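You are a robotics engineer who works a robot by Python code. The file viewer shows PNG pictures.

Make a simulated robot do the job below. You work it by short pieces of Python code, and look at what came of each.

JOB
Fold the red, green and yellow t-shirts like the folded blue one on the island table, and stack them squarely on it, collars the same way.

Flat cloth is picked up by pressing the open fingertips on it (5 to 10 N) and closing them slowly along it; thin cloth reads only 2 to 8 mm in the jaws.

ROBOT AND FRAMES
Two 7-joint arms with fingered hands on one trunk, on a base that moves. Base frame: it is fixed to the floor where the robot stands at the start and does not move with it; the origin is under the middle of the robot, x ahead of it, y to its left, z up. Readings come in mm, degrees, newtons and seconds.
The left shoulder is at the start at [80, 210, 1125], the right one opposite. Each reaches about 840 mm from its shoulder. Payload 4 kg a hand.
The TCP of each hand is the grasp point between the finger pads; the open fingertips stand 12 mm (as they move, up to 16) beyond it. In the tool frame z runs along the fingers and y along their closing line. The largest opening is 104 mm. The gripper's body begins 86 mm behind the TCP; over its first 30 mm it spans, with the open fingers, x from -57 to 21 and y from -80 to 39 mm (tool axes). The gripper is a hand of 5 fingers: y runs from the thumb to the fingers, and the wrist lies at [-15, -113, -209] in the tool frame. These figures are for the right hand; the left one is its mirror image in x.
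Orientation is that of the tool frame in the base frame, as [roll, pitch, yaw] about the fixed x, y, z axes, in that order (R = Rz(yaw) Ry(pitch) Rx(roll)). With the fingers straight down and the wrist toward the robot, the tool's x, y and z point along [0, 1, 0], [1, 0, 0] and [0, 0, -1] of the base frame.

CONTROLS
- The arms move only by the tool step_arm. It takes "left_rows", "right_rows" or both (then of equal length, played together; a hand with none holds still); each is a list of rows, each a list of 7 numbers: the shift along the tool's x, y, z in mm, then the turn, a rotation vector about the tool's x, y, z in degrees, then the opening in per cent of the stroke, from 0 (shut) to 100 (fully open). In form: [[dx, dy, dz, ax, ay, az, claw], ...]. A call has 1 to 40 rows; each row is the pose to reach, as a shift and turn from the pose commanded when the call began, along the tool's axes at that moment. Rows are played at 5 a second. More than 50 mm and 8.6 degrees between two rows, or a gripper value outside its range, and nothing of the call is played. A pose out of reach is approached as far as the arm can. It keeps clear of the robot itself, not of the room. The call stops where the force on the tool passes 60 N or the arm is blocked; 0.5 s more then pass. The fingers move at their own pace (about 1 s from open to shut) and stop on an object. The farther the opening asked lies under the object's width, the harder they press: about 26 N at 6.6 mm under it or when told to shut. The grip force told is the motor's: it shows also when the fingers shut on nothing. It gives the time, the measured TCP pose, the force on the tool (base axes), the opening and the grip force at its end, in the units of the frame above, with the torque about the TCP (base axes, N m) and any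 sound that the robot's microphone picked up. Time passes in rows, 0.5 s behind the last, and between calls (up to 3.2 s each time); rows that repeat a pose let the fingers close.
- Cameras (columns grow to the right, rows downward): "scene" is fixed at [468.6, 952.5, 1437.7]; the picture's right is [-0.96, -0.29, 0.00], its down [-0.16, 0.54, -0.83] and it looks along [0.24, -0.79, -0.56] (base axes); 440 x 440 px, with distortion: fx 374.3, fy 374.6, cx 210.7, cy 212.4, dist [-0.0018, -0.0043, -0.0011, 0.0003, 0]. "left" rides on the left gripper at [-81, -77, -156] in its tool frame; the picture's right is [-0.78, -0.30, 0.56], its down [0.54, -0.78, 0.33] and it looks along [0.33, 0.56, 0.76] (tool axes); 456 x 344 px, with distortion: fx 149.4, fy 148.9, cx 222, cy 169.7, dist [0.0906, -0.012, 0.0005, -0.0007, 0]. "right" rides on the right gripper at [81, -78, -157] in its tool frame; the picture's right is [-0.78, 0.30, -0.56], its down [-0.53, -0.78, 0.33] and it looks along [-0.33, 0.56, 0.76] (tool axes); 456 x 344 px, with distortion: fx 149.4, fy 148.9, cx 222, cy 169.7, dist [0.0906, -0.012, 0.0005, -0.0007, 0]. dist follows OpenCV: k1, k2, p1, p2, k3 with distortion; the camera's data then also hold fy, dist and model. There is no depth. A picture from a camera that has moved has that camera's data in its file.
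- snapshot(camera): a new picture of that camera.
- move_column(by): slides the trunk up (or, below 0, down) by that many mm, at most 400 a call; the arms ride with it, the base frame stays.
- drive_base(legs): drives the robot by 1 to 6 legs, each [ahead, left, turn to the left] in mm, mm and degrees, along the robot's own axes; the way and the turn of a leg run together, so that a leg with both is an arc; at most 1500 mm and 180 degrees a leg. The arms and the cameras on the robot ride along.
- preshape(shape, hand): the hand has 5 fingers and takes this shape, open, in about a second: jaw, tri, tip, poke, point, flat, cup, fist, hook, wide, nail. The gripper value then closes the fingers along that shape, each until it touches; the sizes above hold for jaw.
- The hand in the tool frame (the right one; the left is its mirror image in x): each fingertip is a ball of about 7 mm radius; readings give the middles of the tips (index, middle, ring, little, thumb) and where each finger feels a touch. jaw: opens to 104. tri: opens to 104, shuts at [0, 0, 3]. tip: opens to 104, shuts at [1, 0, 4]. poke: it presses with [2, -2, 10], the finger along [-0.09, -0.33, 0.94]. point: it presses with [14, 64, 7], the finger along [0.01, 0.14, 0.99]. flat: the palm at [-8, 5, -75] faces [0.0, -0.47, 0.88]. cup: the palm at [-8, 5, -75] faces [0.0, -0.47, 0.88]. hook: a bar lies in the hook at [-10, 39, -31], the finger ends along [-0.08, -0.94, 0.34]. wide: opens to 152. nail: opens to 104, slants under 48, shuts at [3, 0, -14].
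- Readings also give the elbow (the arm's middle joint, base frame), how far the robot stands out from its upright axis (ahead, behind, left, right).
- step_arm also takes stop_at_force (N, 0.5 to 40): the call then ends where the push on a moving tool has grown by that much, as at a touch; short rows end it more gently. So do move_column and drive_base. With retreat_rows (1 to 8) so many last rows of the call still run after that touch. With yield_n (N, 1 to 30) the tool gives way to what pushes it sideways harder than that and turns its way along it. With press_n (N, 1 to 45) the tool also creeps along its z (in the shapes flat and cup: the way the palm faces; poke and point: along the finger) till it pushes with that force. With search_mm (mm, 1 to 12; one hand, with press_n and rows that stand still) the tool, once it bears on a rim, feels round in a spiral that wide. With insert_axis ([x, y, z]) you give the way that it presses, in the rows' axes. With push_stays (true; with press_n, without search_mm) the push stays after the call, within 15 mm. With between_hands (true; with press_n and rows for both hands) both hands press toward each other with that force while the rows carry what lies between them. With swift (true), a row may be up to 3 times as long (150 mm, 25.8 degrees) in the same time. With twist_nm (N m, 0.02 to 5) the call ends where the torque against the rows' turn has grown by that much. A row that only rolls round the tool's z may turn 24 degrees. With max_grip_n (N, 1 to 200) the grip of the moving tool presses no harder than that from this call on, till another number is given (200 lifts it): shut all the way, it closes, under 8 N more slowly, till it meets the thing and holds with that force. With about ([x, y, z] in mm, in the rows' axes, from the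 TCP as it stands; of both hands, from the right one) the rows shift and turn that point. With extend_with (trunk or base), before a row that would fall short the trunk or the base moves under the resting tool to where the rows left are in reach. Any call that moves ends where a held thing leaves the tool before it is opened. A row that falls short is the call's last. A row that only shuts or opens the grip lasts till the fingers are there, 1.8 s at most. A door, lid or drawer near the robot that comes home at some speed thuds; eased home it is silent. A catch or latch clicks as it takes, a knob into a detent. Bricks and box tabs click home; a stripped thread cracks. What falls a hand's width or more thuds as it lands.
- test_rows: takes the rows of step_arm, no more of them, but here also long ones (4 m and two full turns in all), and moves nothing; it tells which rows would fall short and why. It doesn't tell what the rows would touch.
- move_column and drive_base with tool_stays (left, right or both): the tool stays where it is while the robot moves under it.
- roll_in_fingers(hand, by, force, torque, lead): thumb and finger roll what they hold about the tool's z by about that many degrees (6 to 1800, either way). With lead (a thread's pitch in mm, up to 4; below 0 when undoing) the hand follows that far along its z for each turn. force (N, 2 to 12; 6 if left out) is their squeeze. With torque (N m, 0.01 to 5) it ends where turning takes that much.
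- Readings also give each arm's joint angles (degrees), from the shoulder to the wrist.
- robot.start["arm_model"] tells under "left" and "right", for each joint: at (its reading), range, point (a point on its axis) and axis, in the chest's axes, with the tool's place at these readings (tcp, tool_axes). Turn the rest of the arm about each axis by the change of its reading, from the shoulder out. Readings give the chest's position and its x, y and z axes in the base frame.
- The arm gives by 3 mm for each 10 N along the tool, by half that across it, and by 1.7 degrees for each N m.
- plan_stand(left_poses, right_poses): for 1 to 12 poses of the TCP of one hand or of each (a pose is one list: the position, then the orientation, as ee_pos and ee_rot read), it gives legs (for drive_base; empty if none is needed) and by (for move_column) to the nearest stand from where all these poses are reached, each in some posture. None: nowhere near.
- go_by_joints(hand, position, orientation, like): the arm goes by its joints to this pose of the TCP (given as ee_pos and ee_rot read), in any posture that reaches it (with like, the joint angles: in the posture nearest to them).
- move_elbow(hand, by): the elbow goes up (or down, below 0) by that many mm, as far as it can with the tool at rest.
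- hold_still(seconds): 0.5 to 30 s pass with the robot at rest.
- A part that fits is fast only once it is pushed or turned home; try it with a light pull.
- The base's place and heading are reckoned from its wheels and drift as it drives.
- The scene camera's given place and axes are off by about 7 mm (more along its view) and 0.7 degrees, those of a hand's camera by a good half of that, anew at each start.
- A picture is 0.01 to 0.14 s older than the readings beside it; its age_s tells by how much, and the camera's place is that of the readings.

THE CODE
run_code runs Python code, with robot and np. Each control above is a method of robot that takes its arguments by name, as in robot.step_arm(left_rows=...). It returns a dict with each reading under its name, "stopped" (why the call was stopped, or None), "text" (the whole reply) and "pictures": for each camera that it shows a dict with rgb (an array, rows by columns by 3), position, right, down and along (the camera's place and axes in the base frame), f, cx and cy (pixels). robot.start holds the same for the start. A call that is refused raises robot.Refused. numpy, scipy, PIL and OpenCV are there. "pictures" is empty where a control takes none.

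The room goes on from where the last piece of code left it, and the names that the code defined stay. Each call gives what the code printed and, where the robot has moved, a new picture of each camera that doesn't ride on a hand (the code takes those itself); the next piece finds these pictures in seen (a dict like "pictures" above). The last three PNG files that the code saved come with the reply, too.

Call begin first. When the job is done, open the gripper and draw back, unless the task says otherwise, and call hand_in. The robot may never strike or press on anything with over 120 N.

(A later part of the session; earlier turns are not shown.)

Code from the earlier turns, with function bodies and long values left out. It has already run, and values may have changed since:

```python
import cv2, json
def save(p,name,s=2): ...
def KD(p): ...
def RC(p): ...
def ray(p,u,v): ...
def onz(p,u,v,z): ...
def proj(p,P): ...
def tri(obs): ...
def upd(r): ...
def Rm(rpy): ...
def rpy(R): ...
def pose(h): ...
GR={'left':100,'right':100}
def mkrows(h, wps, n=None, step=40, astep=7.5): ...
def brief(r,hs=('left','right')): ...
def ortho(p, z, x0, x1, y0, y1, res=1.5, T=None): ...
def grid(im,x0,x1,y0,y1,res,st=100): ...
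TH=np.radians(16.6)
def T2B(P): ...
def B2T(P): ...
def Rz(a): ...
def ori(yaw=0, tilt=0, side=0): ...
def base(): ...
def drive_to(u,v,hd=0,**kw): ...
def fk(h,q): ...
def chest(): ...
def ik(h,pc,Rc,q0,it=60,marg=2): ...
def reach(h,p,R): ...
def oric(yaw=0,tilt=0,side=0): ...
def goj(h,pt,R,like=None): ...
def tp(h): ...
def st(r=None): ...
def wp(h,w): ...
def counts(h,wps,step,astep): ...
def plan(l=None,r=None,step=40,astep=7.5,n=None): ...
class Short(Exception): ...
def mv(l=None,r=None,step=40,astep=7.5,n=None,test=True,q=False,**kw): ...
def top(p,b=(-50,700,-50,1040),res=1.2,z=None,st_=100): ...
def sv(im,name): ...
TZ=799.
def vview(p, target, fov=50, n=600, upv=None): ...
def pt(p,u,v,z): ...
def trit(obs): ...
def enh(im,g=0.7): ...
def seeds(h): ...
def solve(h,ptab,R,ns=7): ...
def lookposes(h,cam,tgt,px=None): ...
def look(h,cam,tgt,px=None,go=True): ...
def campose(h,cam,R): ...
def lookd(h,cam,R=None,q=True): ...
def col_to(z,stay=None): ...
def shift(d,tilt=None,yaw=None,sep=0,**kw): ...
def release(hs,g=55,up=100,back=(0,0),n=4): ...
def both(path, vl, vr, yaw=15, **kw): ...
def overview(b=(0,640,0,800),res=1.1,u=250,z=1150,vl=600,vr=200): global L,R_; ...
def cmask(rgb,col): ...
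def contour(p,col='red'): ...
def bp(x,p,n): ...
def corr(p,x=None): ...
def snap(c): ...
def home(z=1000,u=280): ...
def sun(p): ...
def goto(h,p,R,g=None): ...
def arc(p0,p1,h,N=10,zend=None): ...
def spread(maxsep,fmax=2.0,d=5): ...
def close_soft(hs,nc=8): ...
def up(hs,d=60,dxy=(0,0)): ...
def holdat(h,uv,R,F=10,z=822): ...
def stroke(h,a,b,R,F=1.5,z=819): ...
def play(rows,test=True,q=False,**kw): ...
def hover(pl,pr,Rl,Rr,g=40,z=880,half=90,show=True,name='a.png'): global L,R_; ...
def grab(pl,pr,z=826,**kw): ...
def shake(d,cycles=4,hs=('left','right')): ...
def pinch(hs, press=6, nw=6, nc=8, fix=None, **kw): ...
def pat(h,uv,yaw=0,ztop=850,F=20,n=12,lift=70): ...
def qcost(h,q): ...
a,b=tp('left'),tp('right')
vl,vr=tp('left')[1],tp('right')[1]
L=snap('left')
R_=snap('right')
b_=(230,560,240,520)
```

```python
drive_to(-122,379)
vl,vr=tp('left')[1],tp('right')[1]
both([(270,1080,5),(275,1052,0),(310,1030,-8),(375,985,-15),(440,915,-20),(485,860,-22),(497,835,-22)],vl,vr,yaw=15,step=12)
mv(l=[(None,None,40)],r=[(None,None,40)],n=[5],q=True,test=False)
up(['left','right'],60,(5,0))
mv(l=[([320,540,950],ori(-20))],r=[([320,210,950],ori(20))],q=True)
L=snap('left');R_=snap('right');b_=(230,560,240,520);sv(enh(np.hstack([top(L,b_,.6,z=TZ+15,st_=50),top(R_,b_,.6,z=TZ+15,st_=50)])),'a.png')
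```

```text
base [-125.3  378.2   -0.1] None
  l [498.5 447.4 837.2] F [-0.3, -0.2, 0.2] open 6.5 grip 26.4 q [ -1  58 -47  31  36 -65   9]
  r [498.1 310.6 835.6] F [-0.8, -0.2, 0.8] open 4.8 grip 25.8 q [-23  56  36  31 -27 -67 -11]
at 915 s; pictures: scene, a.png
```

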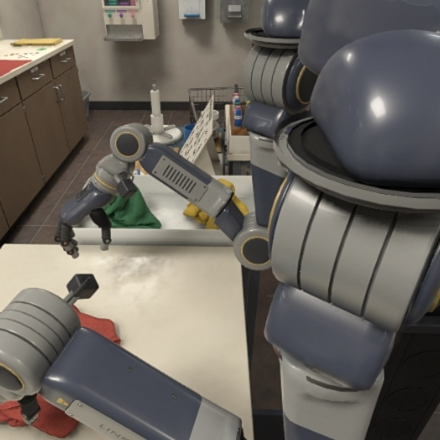

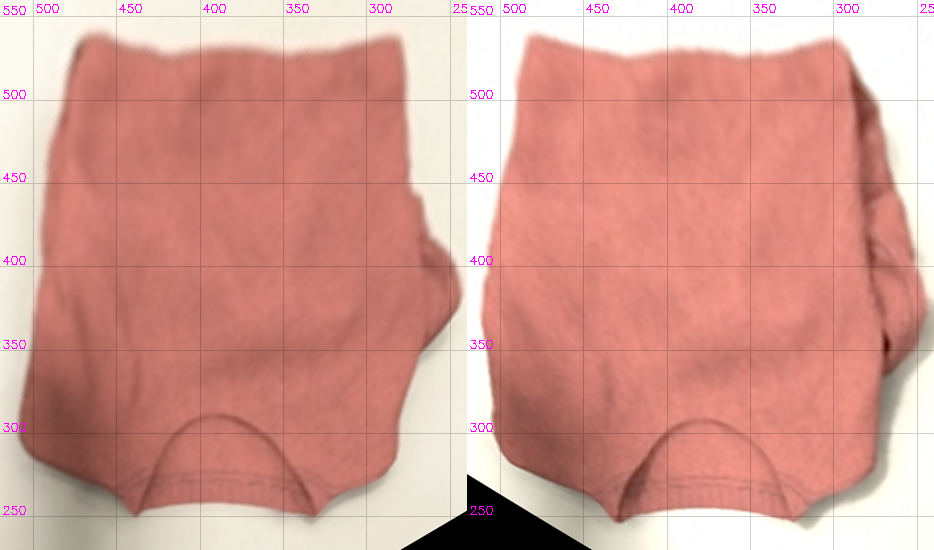

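```python
col_to(1250)
goto('left',[395,480,900],ori(-88),42);goto('right',[395,283,900],ori(88),48)
grab([395,480],[395,283],z=842,nw=9,press=8,nc=9)
a,b=tp('left'),tp('right')
mv(l=[(a+[0,-4,130],None)],r=[(b+[0,4,130],None)],step=12)
L=snap('left');R_=snap('right');sv(enh(np.hstack([vview(L,[395,380,900],90,500)['rgb'],vview(R_,[395,380,900],90,500)['rgb']])),'a.png')
```

```text
pinched [('l', array([395., 477., 821.]), 13.8, 8.9), ('r', array([395., 285., 817.]), 12.6, 8.5)]
  l [396.6 474.8 947.4] F [0.3, 0.0, -0.4] open 8.6 grip 26.0 q [ 31  56 -59  73  79 -85 -59]
  r [395.4 287.6 943.8] F [-1.4, 1.1, 0.3] open 8.8 grip 26.1 q [  -6   42    9   73   33 -110  -76]
at 933 s; pictures: scene, a.png
```

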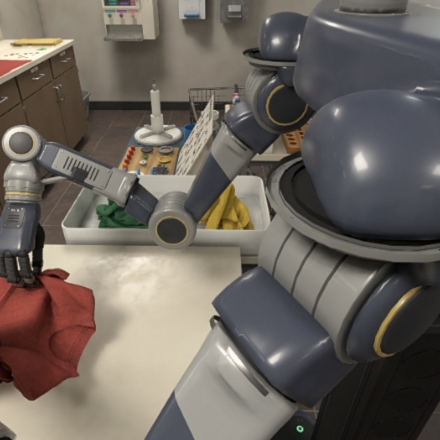

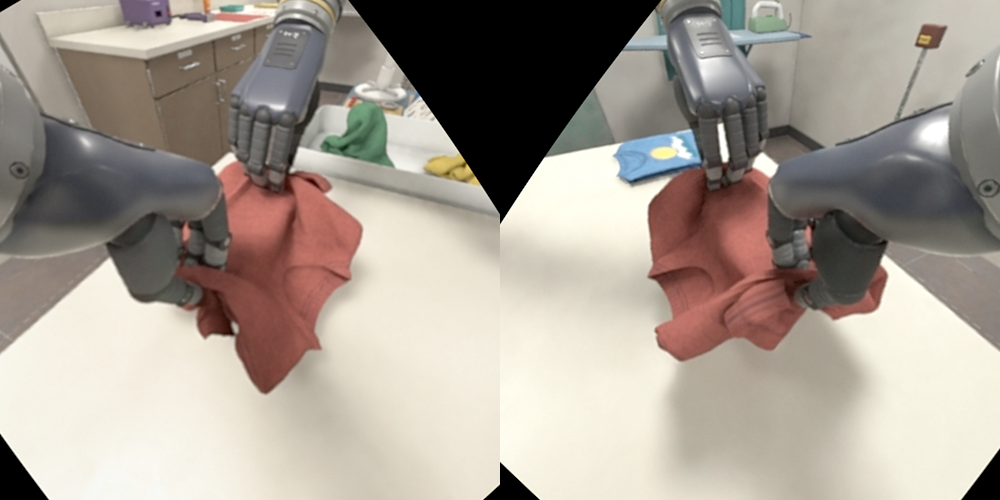

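```python
mv(l=[(a+[-40,-4,130],None),(a+[-40,0,50],None),(a+[-40,4,8],None)],r=[(b+[-40,4,130],None),(b+[-40,0,50],None),(b+[-40,-4,8],None)],step=12)
mv(l=[(None,None,42)],r=[(None,None,42)],n=[5],q=True,test=False)
mv(l=[(tp('left')+[0,10,60],None)],r=[(tp('right')+[0,-10,60],None)],step=15,q=True)
mv(l=[([280,540,950],ori(-20))],r=[([280,210,950],ori(20))],q=True)
L=snap('left');R_=snap('right');b_=(190,520,240,520);sv(enh(np.hstack([top(L,b_,.6,z=TZ+25,st_=50),top(R_,b_,.6,z=TZ+25,st_=50)])),'a.png')
```

```text
l [353.1 477.3 827.6] F [1.9, -4.2, 1.9] open 5.7 grip 25.2 q [ 38  41 -68  73  72 -76 -69]
  r [356.  282.1 825.1] F [-1.4, 4.9, 2.9] open 8.6 grip 26.3 q [ -6  27   9  72  34 -97 -86]
at 944 s; pictures: scene, a.png
```

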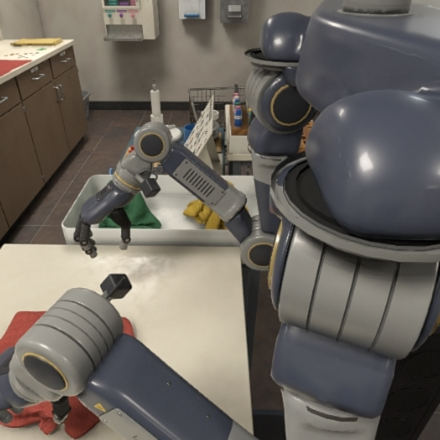

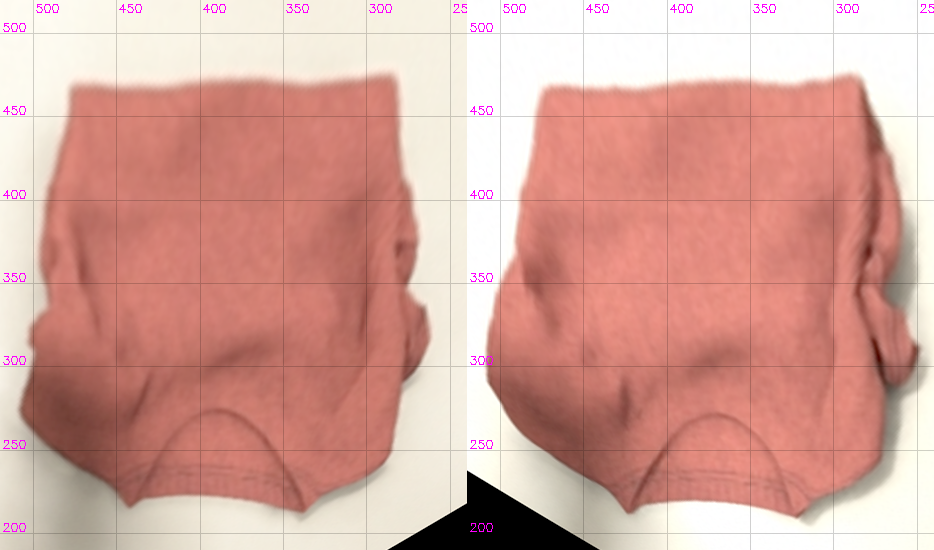

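```python
drive_to(-200,385);col_to(1290)
goto('left',[230,440,890],ori(-35),34);goto('right',[226,328,890],ori(35),34)
hover([230,440],[226,328],ori(-35),ori(35),g=34,z=890,half=60)
```

```text
base [-197.4  384.     0.1] None
at 953 s; pictures: scene, a.png
```

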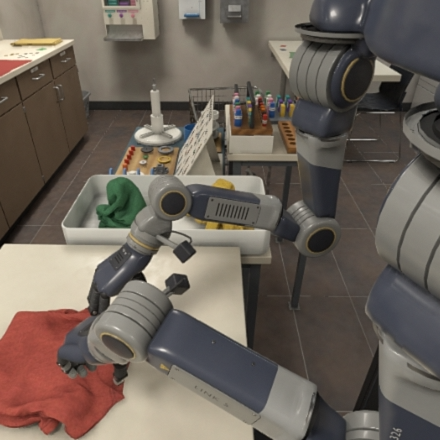

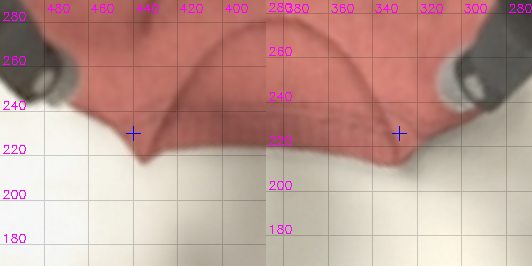

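```python
mv(l=[([231,439,880],ori(-20),40)],r=[([227,326,880],ori(20),40)],q=True)
grab([231,439],[227,326],z=832,nw=8,press=7)
vl,vr=tp('left')[1],tp('right')[1]
both([(260,950,5),(300,1050,15)],vl,vr,yaw=20,step=25)
col_to(1440)
both([(300,1350,40)],vl,vr,yaw=20,step=35,q=True)
shake([55,0,25],5);st()
L=snap('left');R_=snap('right');sv(enh(np.hstack([L['rgb'],R_['rgb']])),'a.png')
```

```text
stopped: stopped in row 13 (left hand): the held thing left the tool; the commanded pose is now the measured one ['stopped in row 13 (left hand): the held thing left the tool; the commanded pose is now the measured one']
  l [232.5 438.3 811.2] F [0.4, 0.2, 2.0] open 12.2 grip 20.8 q [ 27  -3 -48  94  -2 -55   0]
  r [228.  326.2 812.1] F [1.2, 0.6, 2.1] open 15.2 grip 14.4 q [-36  -4  14  96  -1 -54   3]
  stopped: stopped in row 5 (left hand): the held thing left the tool; the commanded pose is now the measured one ['stopped in row 5 (left hand): the held thing left the tool; the commanded pose is now the measured one']
  l [233.9 437.8 813.2] F [0.3, 0.3, 5.0] open 0.1 grip 0.0 q [ 27  -3 -48  94  -2 -54   0]
  r [231.3 326.8 811.7] F [0.1, 1.3, 1.5] open 6.1 grip 25.2 q [-36  -4  14  96  -1 -54   3]
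pinched [('l', array([232., 437., 813.]), 0.1, 6.5), ('r', array([231., 328., 811.]), 3.6, 6.9)]
  l [ 301.3  436.5 1046.7] F [-0.2, -0.2, 1.2] open 0.1 grip 25.9 q [ 19  26 -45 114   9 -81  14]
  r [ 299.7  328.  1046.5] F [-1.2, 0.3, 0.4] open 3.1 grip 26.0 q [-30  19  15 115   0 -82  -7]
  l [ 301.2  435.6 1350.7] F [-1.1, 0.0, -1.0] open 0.1 grip 26.0 q [-10  26  -9 128   2 -77   3]
  r [ 301.   328.1 1350.9] F [-0.4, 0.3, -0.5] open 2.5 grip 25.9 q [-26  25  10 130   3 -77  -5]
at 976 s; pictures: scene, a.png
```

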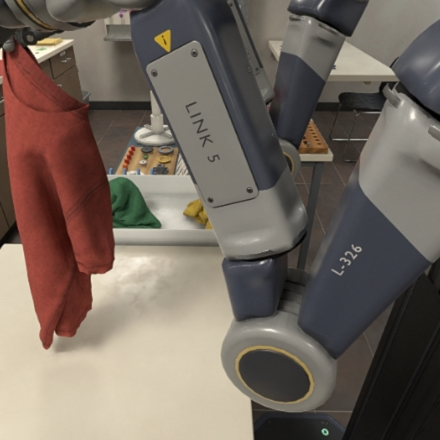

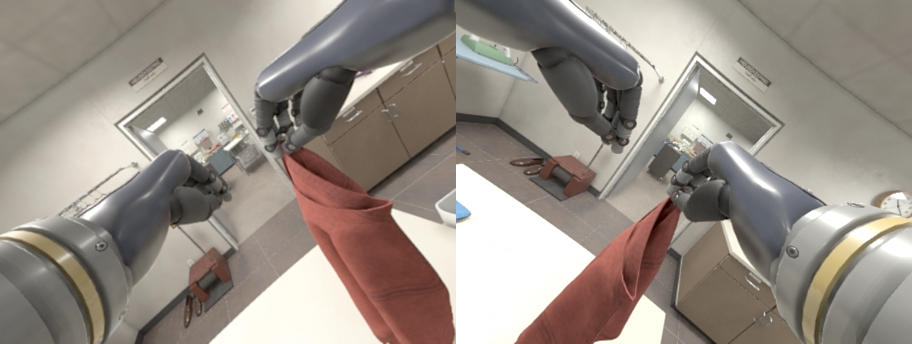

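```python
mv(l=[([250,640,1250],ori(-10,25),100)],q=True)
mv(r=[([170,380,1300],ori(30,40))],q=True)
mv(r=[([250,370,1180],ori(30,25)),([400,330,1010],ori(30,15))],step=25,q=True)
col_to(1270,stay='right')
mv(r=[([490,300,880],ori(30,15)),([500,290,850],None)],step=20)
L=lookd('left',[280,430,1130],ori(-10,0));sv(enh(top(L,(0,600,150,650),.9,z=TZ+10)),'a.png')
```

```text
Traceback (most recent call last):
  File "code101", line 3, in <module>
    mv(r=[([170,380,1300],ori(30,40))],q=True)
    ~~^^^^^^^^^^^^^^^^^^^^^^^^^^^^^^^^^^^^^^^^
  File "code11", line 29, in mv
    return play(plan(l,r,step,astep,n),test,q,**kw)
  File "code65", line 4, in play
    res=_play0(rows,test,q,**kw)
  File "code11", line 23, in play
    if 'fall short' in t: raise Short(t.split('fingertips at')[0])
                          ^^^^^^^^^^^^^^^^^^^^^^^^^^^^^^^^^^^^^^^^
Short: right hand would fall short: row 4 (row 4: the arm would meet the robot's body; short by 15.0 mm and 1.0 degrees; the last pose is in reach with the trunk moved by -150.0 mm; with extend_with the robot looks for a place from which the rows are in reach)
right
at 981 s; pictures: scene
```

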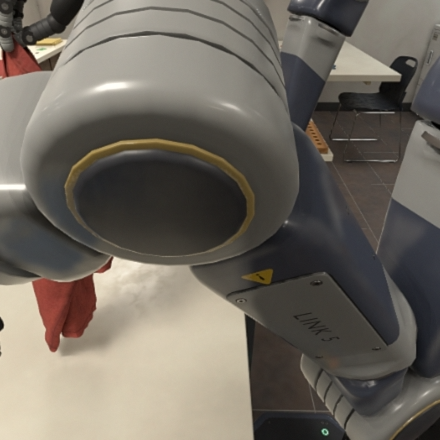

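```python
mv(l=[([200,720,1150],ori(0,15))],q=True)
mv(r=[([230,470,1310],ori(30,40))],q=True)
mv(r=[([290,400,1170],ori(30,25)),([390,290,1020],ori(30,15))],step=25,q=True)
col_to(1280,stay='right')
mv(r=[([470,200,880],ori(30,15)),([485,180,850],None)],step=20)
goto('left',campose('left',[280,380,1150],ori(-10)),ori(-10));L=snap('left');sv(enh(top(L,(0,600,100,650),.9,z=TZ+10)),'a.png')
```

```text
l [198.6 716.9 990.9] F [-0.3, 0.9, 0.4] open 96.7 grip 0.1 q [ 25  -4  16 127  33 -80 -34]
  r [483.8 177.5 849.5] F [0.2, -0.3, -0.1] open 2.5 grip 26.2 q [  4  40  18  45  35 -52 -65]
at 1001 s; pictures: scene, a.png
```

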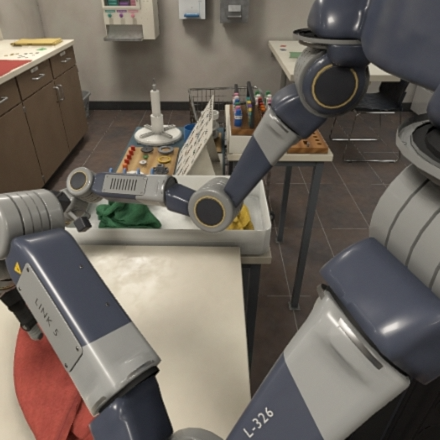

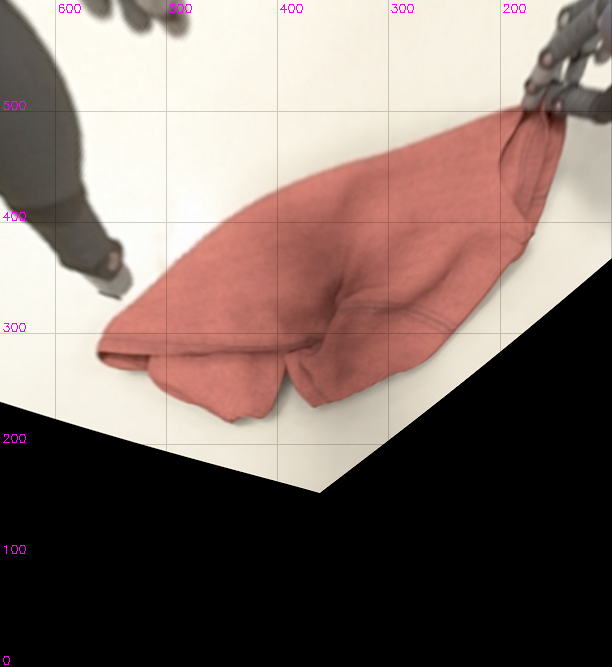

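```python
mv(r=[([484,178,826],None)],step=12,q=True);release(['right'],g=45)
mv(r=[([300,-20,1000],ori(10,10))],q=True)
goto('left',[308,254,890],ori(30),42)
hover([308,254],None,ori(30),None,g=42,z=890,half=100)
```

```text
at 1016 s; pictures: scene, a.png
```

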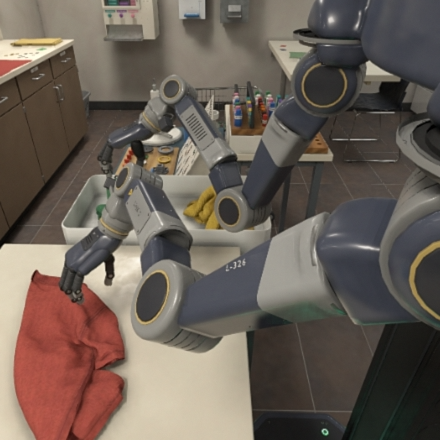

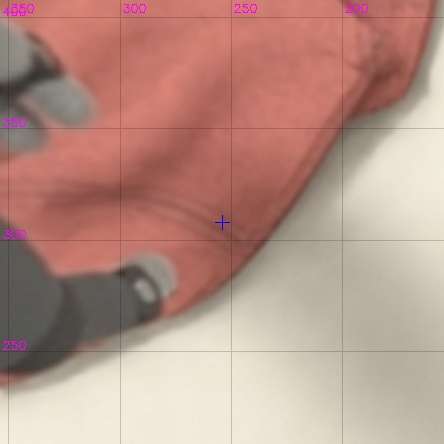

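```python
mv(l=[([302,254,880],ori(40))],q=True)
grab([302,254],None,z=832,nw=8,press=7)
mv(l=[([300,300,950],ori(20,10)),([300,340,1100],ori(0,25))],step=25)
col_to(1440)
mv(l=[([320,350,1420],ori(-10,55))],q=True)
shake([55,0,25],4,hs=['left']);st()
R_=look('right',[40,60,1250],[320,350,1150]);sv(enh(vview(R_,[320,350,1150],90,600)['rgb']),'a.png')
```

```text
pinched [('l', array([305., 252., 812.]), 7.5, 6.5)]
  l [ 297.9  342.2 1097.1] F [0.0, 0.2, -0.5] open 6.0 grip 26.4 q [   0   53  -67  105   -8 -102   65]
  r [298.4 -18.9 999.9] F [0.8, 0.0, -0.4] open 45.8 grip 0.0 q [ 22  29  26  97  26 -94 -48]
  l [ 319.4  348.9 1421. ] F [-0.6, 0.7, 0.1] open 4.1 grip 25.6 q [ 10  63 -70 117 -18 -87  61]
  r [ 299.7  -19.3 1158.8] F [-0.8, 0.2, 0.6] open 45.8 grip 0.1 q [ 21  29  26  97  26 -94 -49]
look right 0.4 [ 190.   95. 1134.] [-23. -16.  69. 104.  88. -76. -40.]
at 1037 s; pictures: scene, a.png
```

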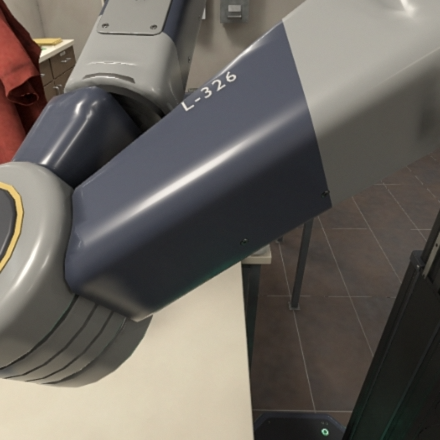

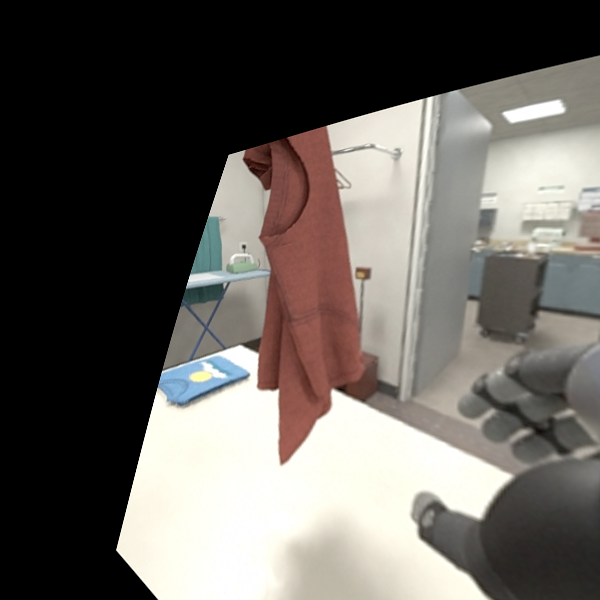

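```python
goto('right',[200,-20,1120],ori(10,10))
mv(l=[([300,220,1330],ori(-10,40))],q=True)
mv(l=[([300,320,1180],ori(-10,25)),([300,470,1010],ori(-10,10))],step=25,q=True)
col_to(1300,stay='both')
mv(l=[([300,590,880],ori(-10,5)),([300,605,860],None)],step=20)
goto('right',campose('right',[230,300,1100],ori(15)),ori(15));R_=snap('right');sv(enh(top(R_,(100,560,80,600),.8,z=TZ+10)),'a.png')
```

```text
l [300.5 605.5 859.6] F [0.1, 0.1, 0.6] open 4.4 grip 25.9 q [  72   47 -108   94   22  -42   34]
  r [ 198.8  -18.9 1120.1] F [-0.6, -0.2, 0.1] open 45.8 grip 0.1 q [-78 -57 118 114  76 -80 -12]
at 1056 s; pictures: scene, a.png
```

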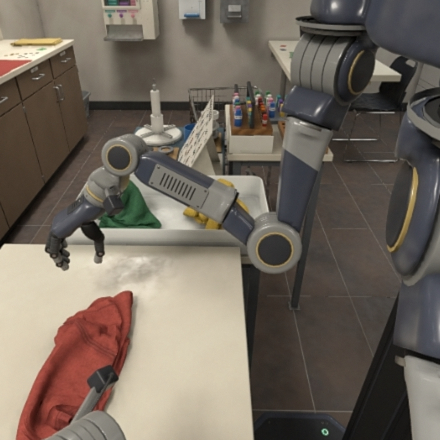

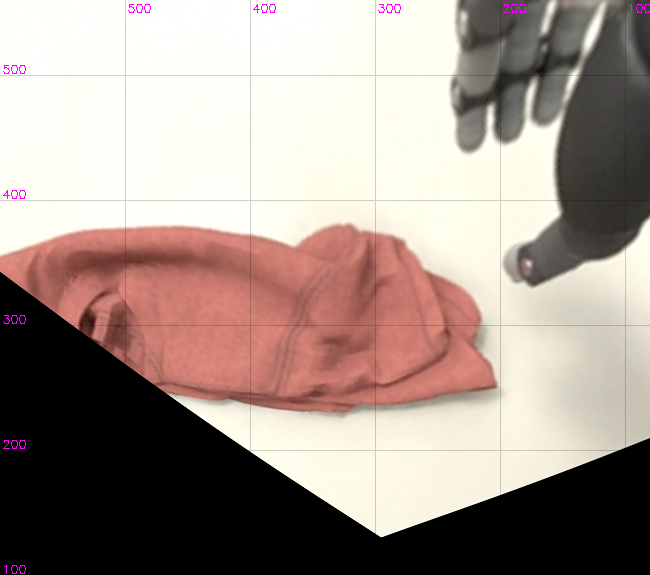

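```python
mv(r=[([200,50,1050],ori(10,10),100)],q=True)
mv(l=[([310,500,1000],ori(-10,10)),([330,420,1100],ori(-10,20))],step=30,q=True)
col_to(1440)
mv(l=[([400,400,1420],ori(-10,55))],q=True)
shake([45,0,25],3,hs=['left'])
def orizy(z,y):
    z=np.array(z,float);z/=np.linalg.norm(z);y=np.array(y,float);y-=z*(y@z);y/=np.linalg.norm(y)
    return Rz(np.degrees(TH))@np.array([np.cross(y,z),y,z]).T
for zz,yy in(([1,0,-.3],[0,-1,0]),([1,.6,-.3],[.6,-1,0]),([1,1,-.3],[1,-1,0]),([.3,1,-.3],[1,-.3,0])):
    z=np.array(zz)/np.linalg.norm(zz);p=np.array([350,380,1120])-z*130
    s=solve('right',p,orizy(zz,yy));print(zz,p.round(),None if s is None else (round(s[0],1),s[1].round()))
```

```text
[1, 0, -0.3] [ 225.  380. 1157.] (np.float64(17.9), array([ -70.,   14.,    4.,   84.,  -79., -106.,  165.]))
[1, 0.6, -0.3] [ 242.  315. 1152.] (np.float64(9.1), array([-51., -20.,   3., 111., -74., -56., 162.]))
[1, 1, -0.3] [ 260.  290. 1147.] (np.float64(3.3), array([ -5., -25.,  -8., 111., -45.,  -8., 125.]))
[0.3, 1, -0.3] [ 314.  260. 1156.] (np.float64(0.3), array([-33.,  -0.,  50.,  98.,  69., -56.,   9.]))
at 1068 s; pictures: scene
```

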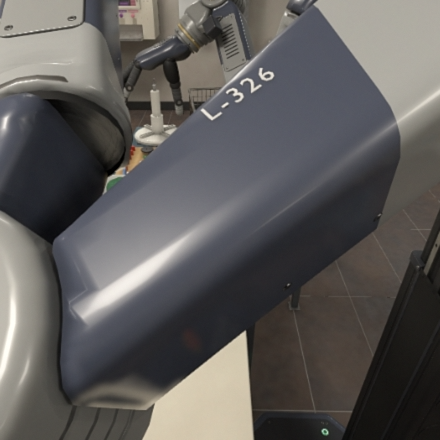

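```python
mv(l=[([400,420,1420],ori(20,55))],q=True)
RA=orizy([.6,1,-.25],[1,-.6,0])
goto('right',[290,190,1170],RA);upd(robot.hold_still(seconds=1))
A=snap('right')
mv(r=[([350,160,1170],RA)],q=True);B=snap('right')
c=[390,400,1130];VA=vview(A,c,75,600);VB=vview(B,c,75,600)
sv(enh(np.hstack([VA['rgb'],VB['rgb']])),'a.png');st()
```

```text
l [ 399.7  419.9 1422.7] F [0.2, 0.6, -0.2] open 3.7 grip 26.2 q [   4   71  -69   95  -25 -103   68]
  r [ 351.3  160.  1170.3] F [0.3, -0.3, 0.8] open 98.3 grip 0.2 q [-21   6  52  94  69 -55   9]
at 1078 s; pictures: scene, a.png
```

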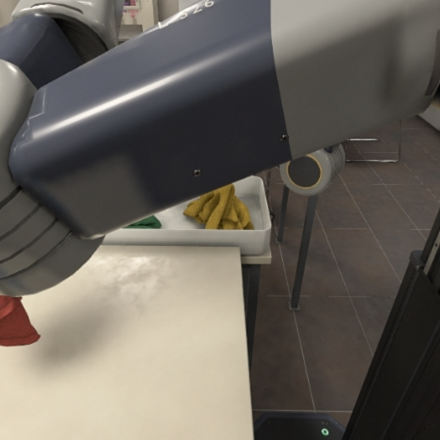

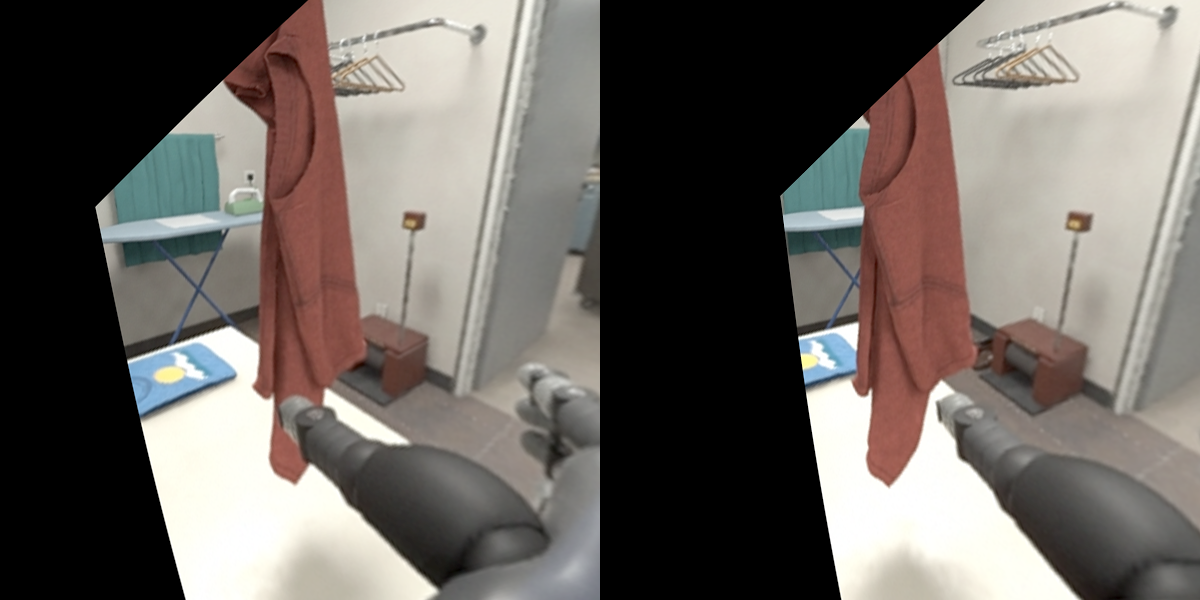

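```python
for nm,a,b in(('seam top',(297,306),(891,303)),('neck pt',(271,202),(860,197)),('seam fold',(322,293),(923,290)),('armpit',(356,293),(962,290)),('hem1',(256,388),(855,388)),('lowest',(294,484),(889,486)),('sleeve tip',(322,385),(925,392))):
    print(nm,trit([(VA,*a),(VB,b[0]-600,b[1])]))
```

```text
seam top (array([ 368.1,  377.9, 1138.1]), [1.4, 1.4])
neck pt (array([ 340.9,  377.1, 1236.4]), [0.7, 0.7])
seam fold (array([ 409.3,  388.1, 1138.8]), [2.2, 2.2])
armpit (array([ 450.6,  378.7, 1132.8]), [3.4, 3.4])
hem1 (array([ 345.1,  420.9, 1028.9]), [1.7, 1.7])
lowest (array([363.8, 379. , 912.3]), [0.3, 0.3])
sleeve tip (array([ 419.2,  394.3, 1014.4]), [1.9, 1.9])
at 1078 s; pictures: none, as the robot has not moved
```

```python
try: mv(l=[([400,420,1420],ori(50,60))],q=True)
except Short as e: print(e)
RA=orizy([.7,1,-.2],[1,-.7,0])
mv(r=[([290,250,1190],RA)],q=True);upd(robot.hold_still(seconds=1));A=snap('right')
mv(r=[([400,220,1190],RA)],q=True);B=snap('right')
c=[385,380,1150];VA=vview(A,c,60,600);VB=vview(B,c,60,600)
sv(enh(np.hstack([VA['rgb'],VB['rgb']])),'a.png');st()
```

```text
l [ 400.4  420.2 1419.7] F [0.4, -0.5, -1.0] open 3.6 grip 26.3 q [ -20   70  -57   62  -52 -116   67]
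  r [ 399.1  221.7 1187.6] F [-0.3, -0.2, -0.5] open 98.3 grip 0.0 q [-24   8  40  93  59 -38  20]
at 1084 s; pictures: scene, a.png
```

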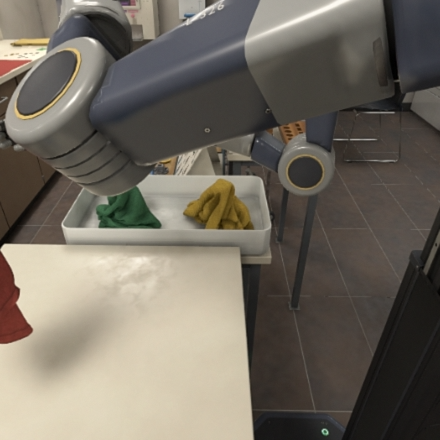

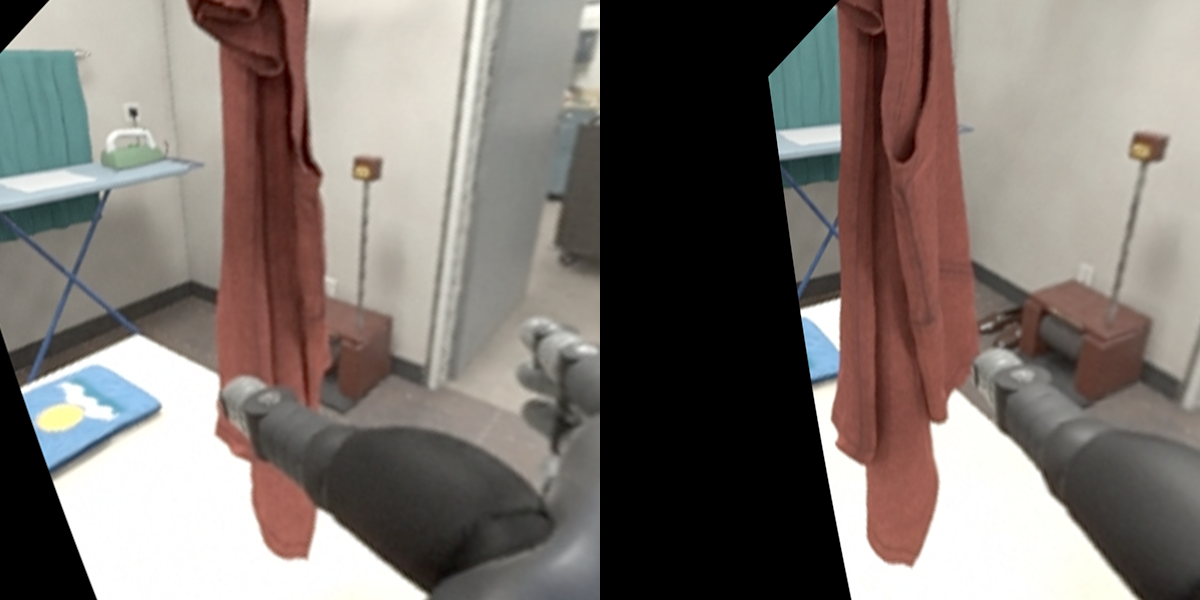

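```python
X,e=trit([(VA,318,316),(VB,326,322)]);print(X,e,trit([(VA,320,175),(VB,302,162)]),trit([(VA,300,558),(VB,308,566)]))
RG=orizy([.55,1,-.15],[1,-.55,0]);zt=(Rz(-np.degrees(TH))@RG)[:,2]
mv(r=[(X+[0,0,-5]-zt*110,RG,45),(X+[0,0,-5]-zt*45,RG,45)],step=25)
A=snap('right');VA=vview(A,X,50,500)
im=enh(VA['rgb']).copy()
for t in(0,20,45,65): 
    u,v=proj(VA,T2B(tp('right')+zt*t))[0];cv2.circle(im,(int(u),int(v)),3,(0,0,255),-1)
sv(im,'a.png')
```

```text
[ 401.4  377.1 1132.2] [0.4, 0.4] (array([ 371.3,  354.3, 1237.5]), [0.7, 0.7]) (array([400.4, 393. , 876.8]), [0.3, 0.3])
  l [ 400.   420.5 1419.7] F [-0.1, 0.0, -0.3] open 3.6 grip 26.2 q [ -20   70  -57   62  -52 -116   67]
  r [ 381.6  337.9 1133.2] F [-0.1, 0.1, -0.5] open 45.8 grip 0.0 q [-34   4  29  84  80 -19   3]
at 1088 s; pictures: scene, a.png
```

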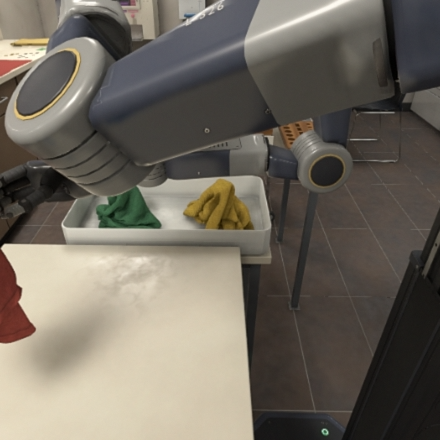

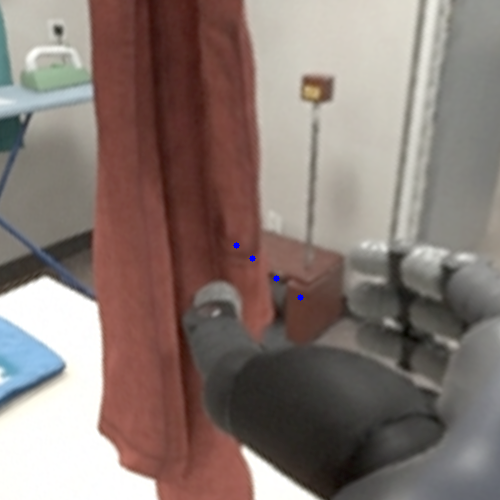

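```python
mv(r=[(tp('right')+zt*63,None)],step=12,q=True)
close_soft(['right'],nc=6)
mv(r=[(tp('right')-zt*80+[0,0,40],None)],step=15)
A=snap('right');sv(enh(vview(A,tp('right')+[20,40,40],90,500)['rgb']),'a.png')
```

```text
closed [('r', array([ 412.,  393., 1126.]), 8.8, -0.7)]
  l [ 399.9  420.2 1419.9] F [-0.2, 0.1, 0.2] open 3.6 grip 26.5 q [ -20   70  -57   62  -52 -116   67]
  r [ 372.1  322.3 1177.8] F [-0.6, 0.3, 0.2] open 6.5 grip 26.1 q [-33   2  30  93  62 -24  22]
at 1095 s; pictures: scene, a.png
```

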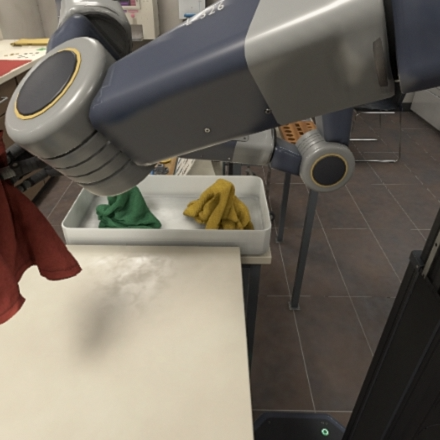

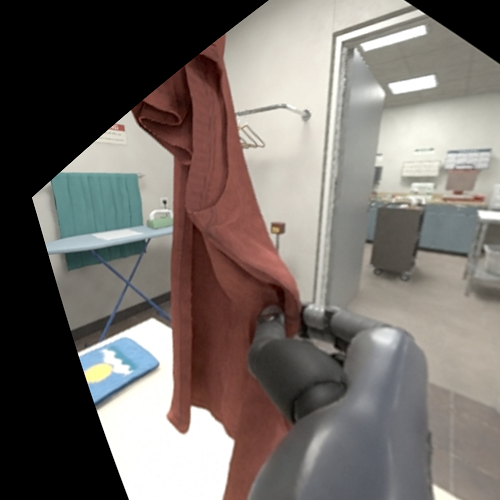

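```python
mv(l=[([370,480,1390],ori(20,50)),([330,522,1350],ori(0,40))],r=[([350,270,1260],orizy([.7,.5,-.55],[1,-.2,.5])),([330,240,1350],ori(0,40))],step=25)
spread(345,1.0,d=5)
shake([55,0,25],4);st()
L=snap('left');R_=snap('right');sv(enh(np.hstack([L['rgb'],R_['rgb']])),'a.png')
```

```text
l [ 331.9  522.9 1352. ] F [-0.3, -0.1, -0.4] open 3.4 grip 26.3 q [ 18  32 -38 127 -10 -80  24]
  r [ 330.6  241.5 1348.6] F [0.0, 0.1, -0.5] open 6.3 grip 25.9 q [-35  28  26 128 -15 -74  -5]
 sep 281 T 0.2; sep 293 T 0.8; sep 301 T 1.3;
  l [ 336.3  533.  1353.3] F [0.7, -1.7, -0.4] open 3.4 grip 26.2 q [ -1  28 -13 126 -11 -78  11]
  r [ 333.1  232.5 1345.6] F [-0.8, 2.2, 0.5] open 6.1 grip 25.6 q [-18  24   9 128 -11 -75   1]
at 1108 s; pictures: scene, a.png
```

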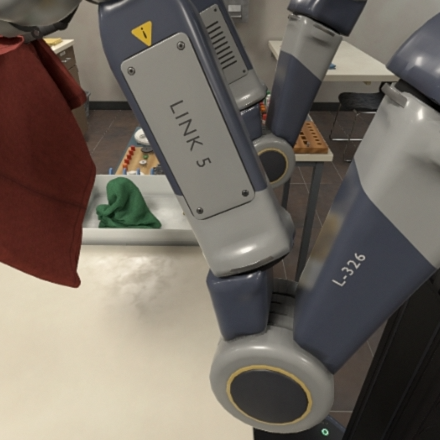

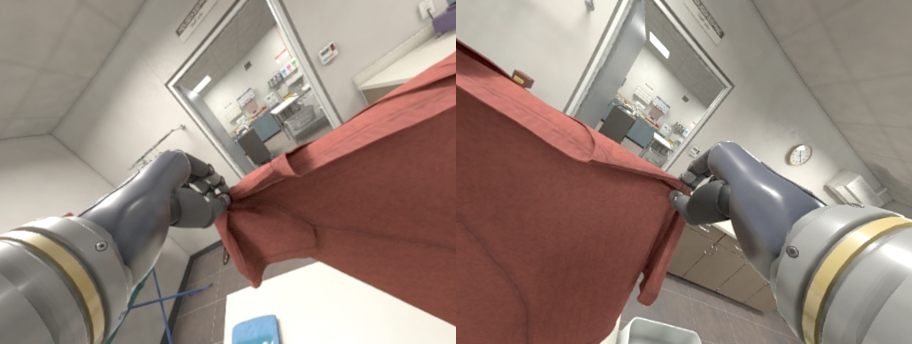

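```python
both([(250,1330,35)],528,238,yaw=0,q=True)
drive_to(-300,385)
both([(150,1290,30),(230,1150,20),(330,1020,15)],528,238,yaw=0,step=25,q=True)
drive_to(-200,385)
vl,vr=tp('left')[1],tp('right')[1];shift([0,0,0],q=True)
r=upd(robot.move_column(by=-100));r=upd(robot.move_column(by=-70,tool_stays='both'))
both([(500,860,25),(505,828,25)],vl,vr,yaw=0,step=15)
release(['left','right'],g=45)
col_to(1330);home();overview(z=1080,u=260)
```

```text
base [-302.4  389.     0. ] None
base [-200.3  382.5    0. ] None
  l [504.9 525.7 826.8] F [1.0, -0.5, 0.4] open 3.4 grip 25.7 q [ -4  31  -6  49 -21 -20  27]
  r [505.  235.4 827.4] F [-0.7, 0.5, 0.7] open 5.7 grip 25.9 q [-12  30  12  50 -14 -18  10]
at 1139 s; pictures: scene, a.png
```

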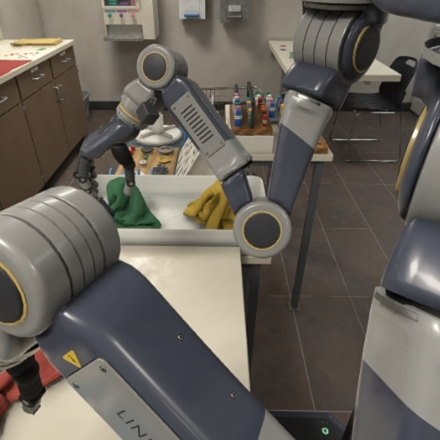

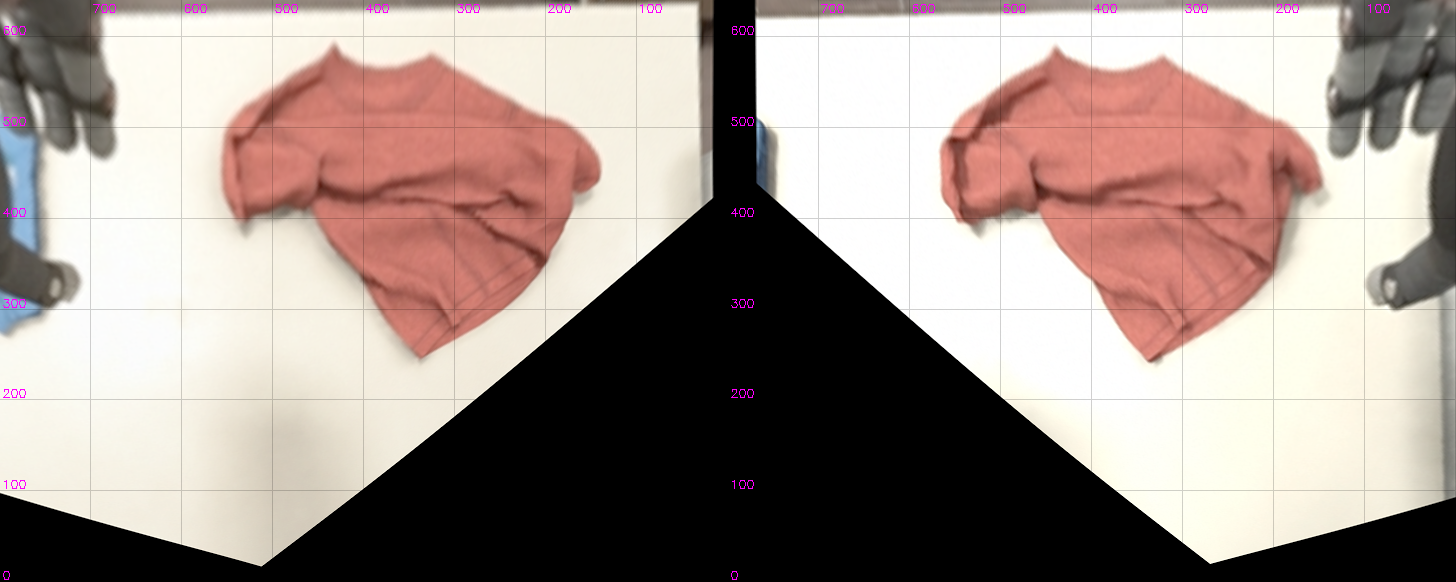

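```python
drive_to(-160,385);col_to(1260)
hover([505,520],[515,232],ori(20,5),ori(-20,5),z=930,half=110)
```

```text
base [-155.5  388.9    0.1] None
at 1144 s; pictures: scene, a.png
```

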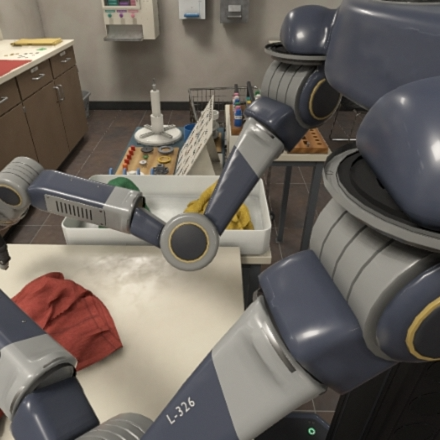

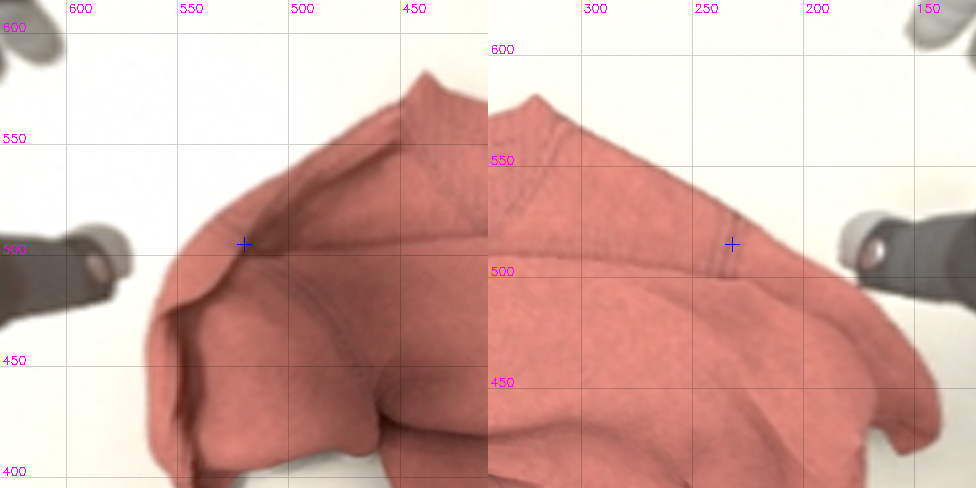

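```python
goto('left',[545,385,880],ori(-30,15),0)
goto('right',[420,290,880],ori(60,0),0)
holdat('left',[548,380],ori(-30,15),z=822)
stroke('right',[370,260],[230,270],ori(60,0),F=3,z=830)
stroke('right',[330,370],[150,400],ori(70,0),F=3,z=826)
up(['left'])
home();overview(z=1080,u=260)
```

```text
at 1185 s; pictures: scene, a.png
```

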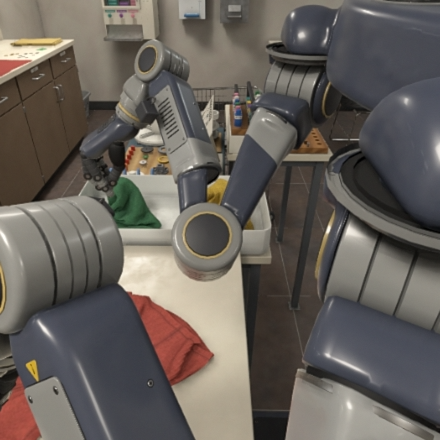

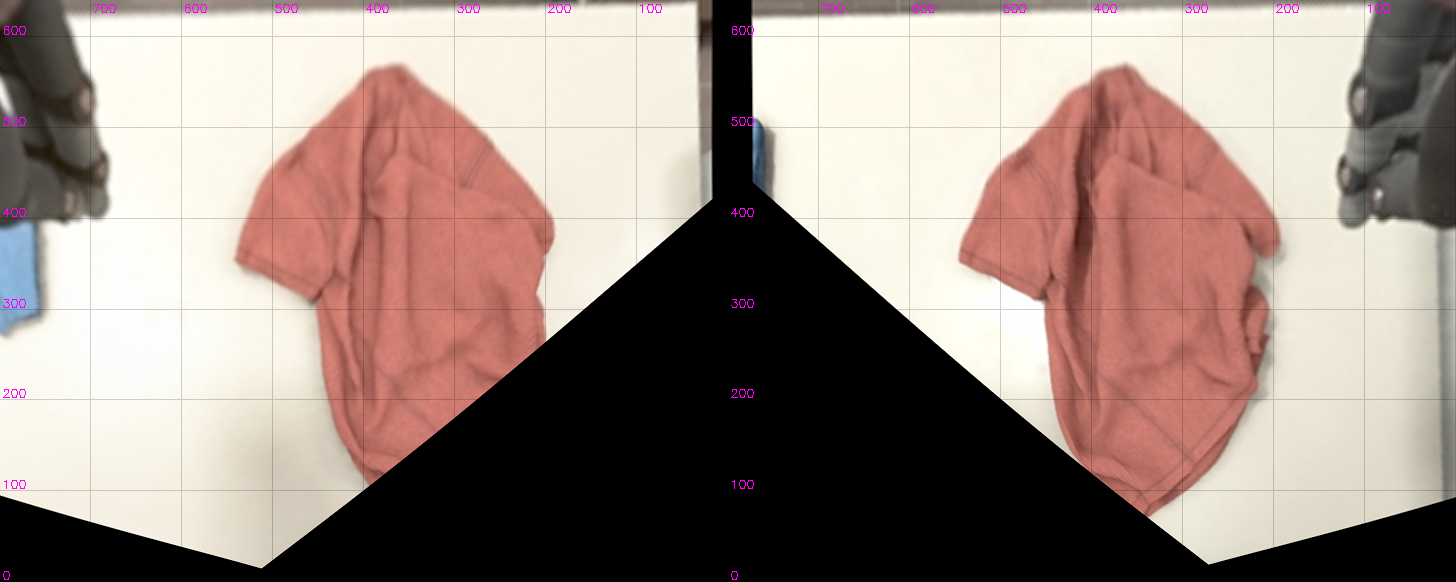

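```python
hover([457,471],[464,264],ori(10,5),ori(-10,5),g=42,z=920,half=80)
```

```text
at 1190 s; pictures: scene, a.png
```

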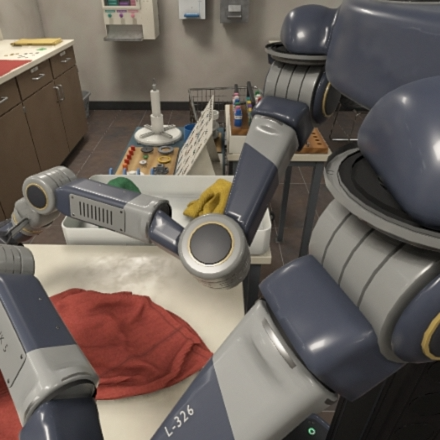

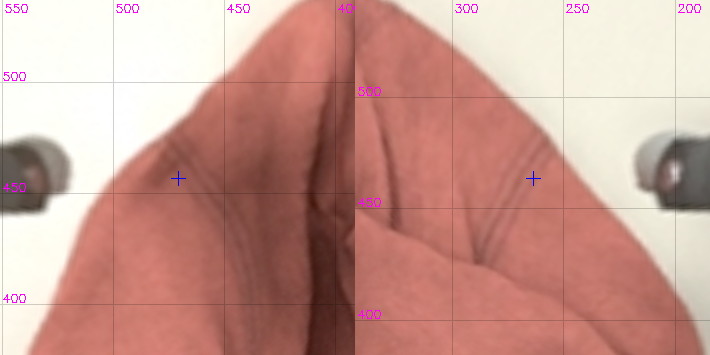

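```python
mv(l=[([457,478,890],ori(22,0))],r=[([462,256,890],ori(-22,0))],q=True)
grab([457,478],[462,256],z=828,nw=7,press=7)
mv(l=[([420,520,950],ori(5,5))],r=[([420,230,950],ori(-5,5))],step=20)
col_to(1440)
both([(350,1200,15),(350,1350,40)],530,222,yaw=0,step=35,q=True)
spread(345,0.9,d=4)
shake([55,0,25],5);st()
L=snap('left');R_=snap('right');sv(enh(np.hstack([L['rgb'],R_['rgb']])),'a.png')
```

```text
pinched [('l', array([459., 480., 810.]), 5.3, 8.3), ('r', array([462., 255., 810.]), 5.2, 6.8)]
  l [419.8 518.5 946.5] F [0.2, -0.3, -1.2] open 1.7 grip 26.3 q [ 34  50 -73  92  17 -77  50]
  r [420.  231.4 946.9] F [0.7, 0.0, 0.8] open 3.0 grip 27.0 q [-56  53  78  93 -36 -64 -26]
 sep 309 T 0.7; sep 318 T 1.5;
  l [ 352.2  533.7 1351.7] F [0.0, -1.2, -0.1] open 1.7 grip 26.0 q [ 45  52 -69 131   0 -84  49]
  r [ 349.6  217.3 1349.8] F [-1.0, 1.2, -0.6] open 1.6 grip 26.4 q [-66  53  71 133 -14 -70 -43]
at 1215 s; pictures: scene, a.png
```

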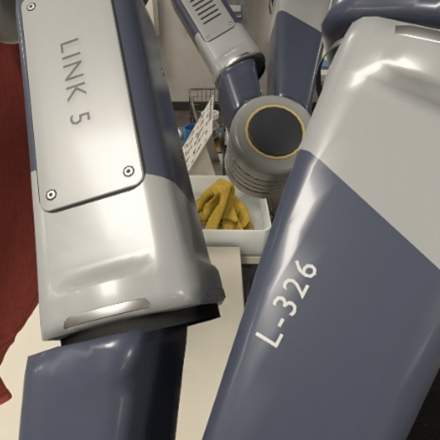

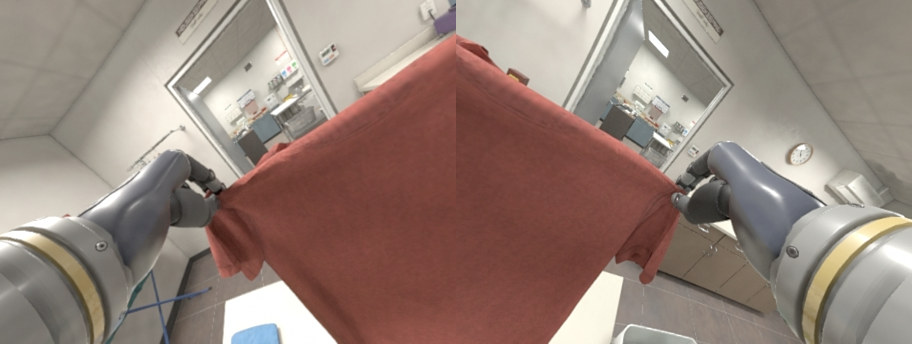

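```python
def edge_lay(vc=385,uend=490):
    sep=tp('left')[1]-tp('right')[1]-4
    def B(path,**kw):
        c=(tp('left')[1]+tp('right')[1])/2 if kw.pop('keep',False) else vc
        return both(path,c+sep/2,c-sep/2,yaw=0,**kw)
    b=base();B([(b[0]+460,1320,30)],q=True,keep=True)
    drive_to(-545,vc);col_to(1230)
    B([(-90,980,15)],step=35,q=True);upd(robot.hold_still(seconds=1))
    B([(-60,910,15),(110,880,20)],step=25,q=True)
    drive_to(-175,vc)
    B([(uend-15,875,25),(uend,850,30),(uend,824,25)],step=12)
    release(['left','right'],g=42)
    col_to(1330);home();overview(z=1080,u=260)
edge_lay()
```

```text
base [-544.7  381.2    0.6] None
base [-181.2  386.5   -0.1] None
  l [489.7 540.5 826.3] F [0.2, -0.9, -0.6] open 0.8 grip 26.1 q [ 34  38 -72  68 -13 -34  58]
  r [490.7 228.  822.6] F [0.3, 0.8, -1.3] open 1.6 grip 26.3 q [-44  38  72  67   2 -26 -43]
at 1247 s; pictures: scene, a.png
```

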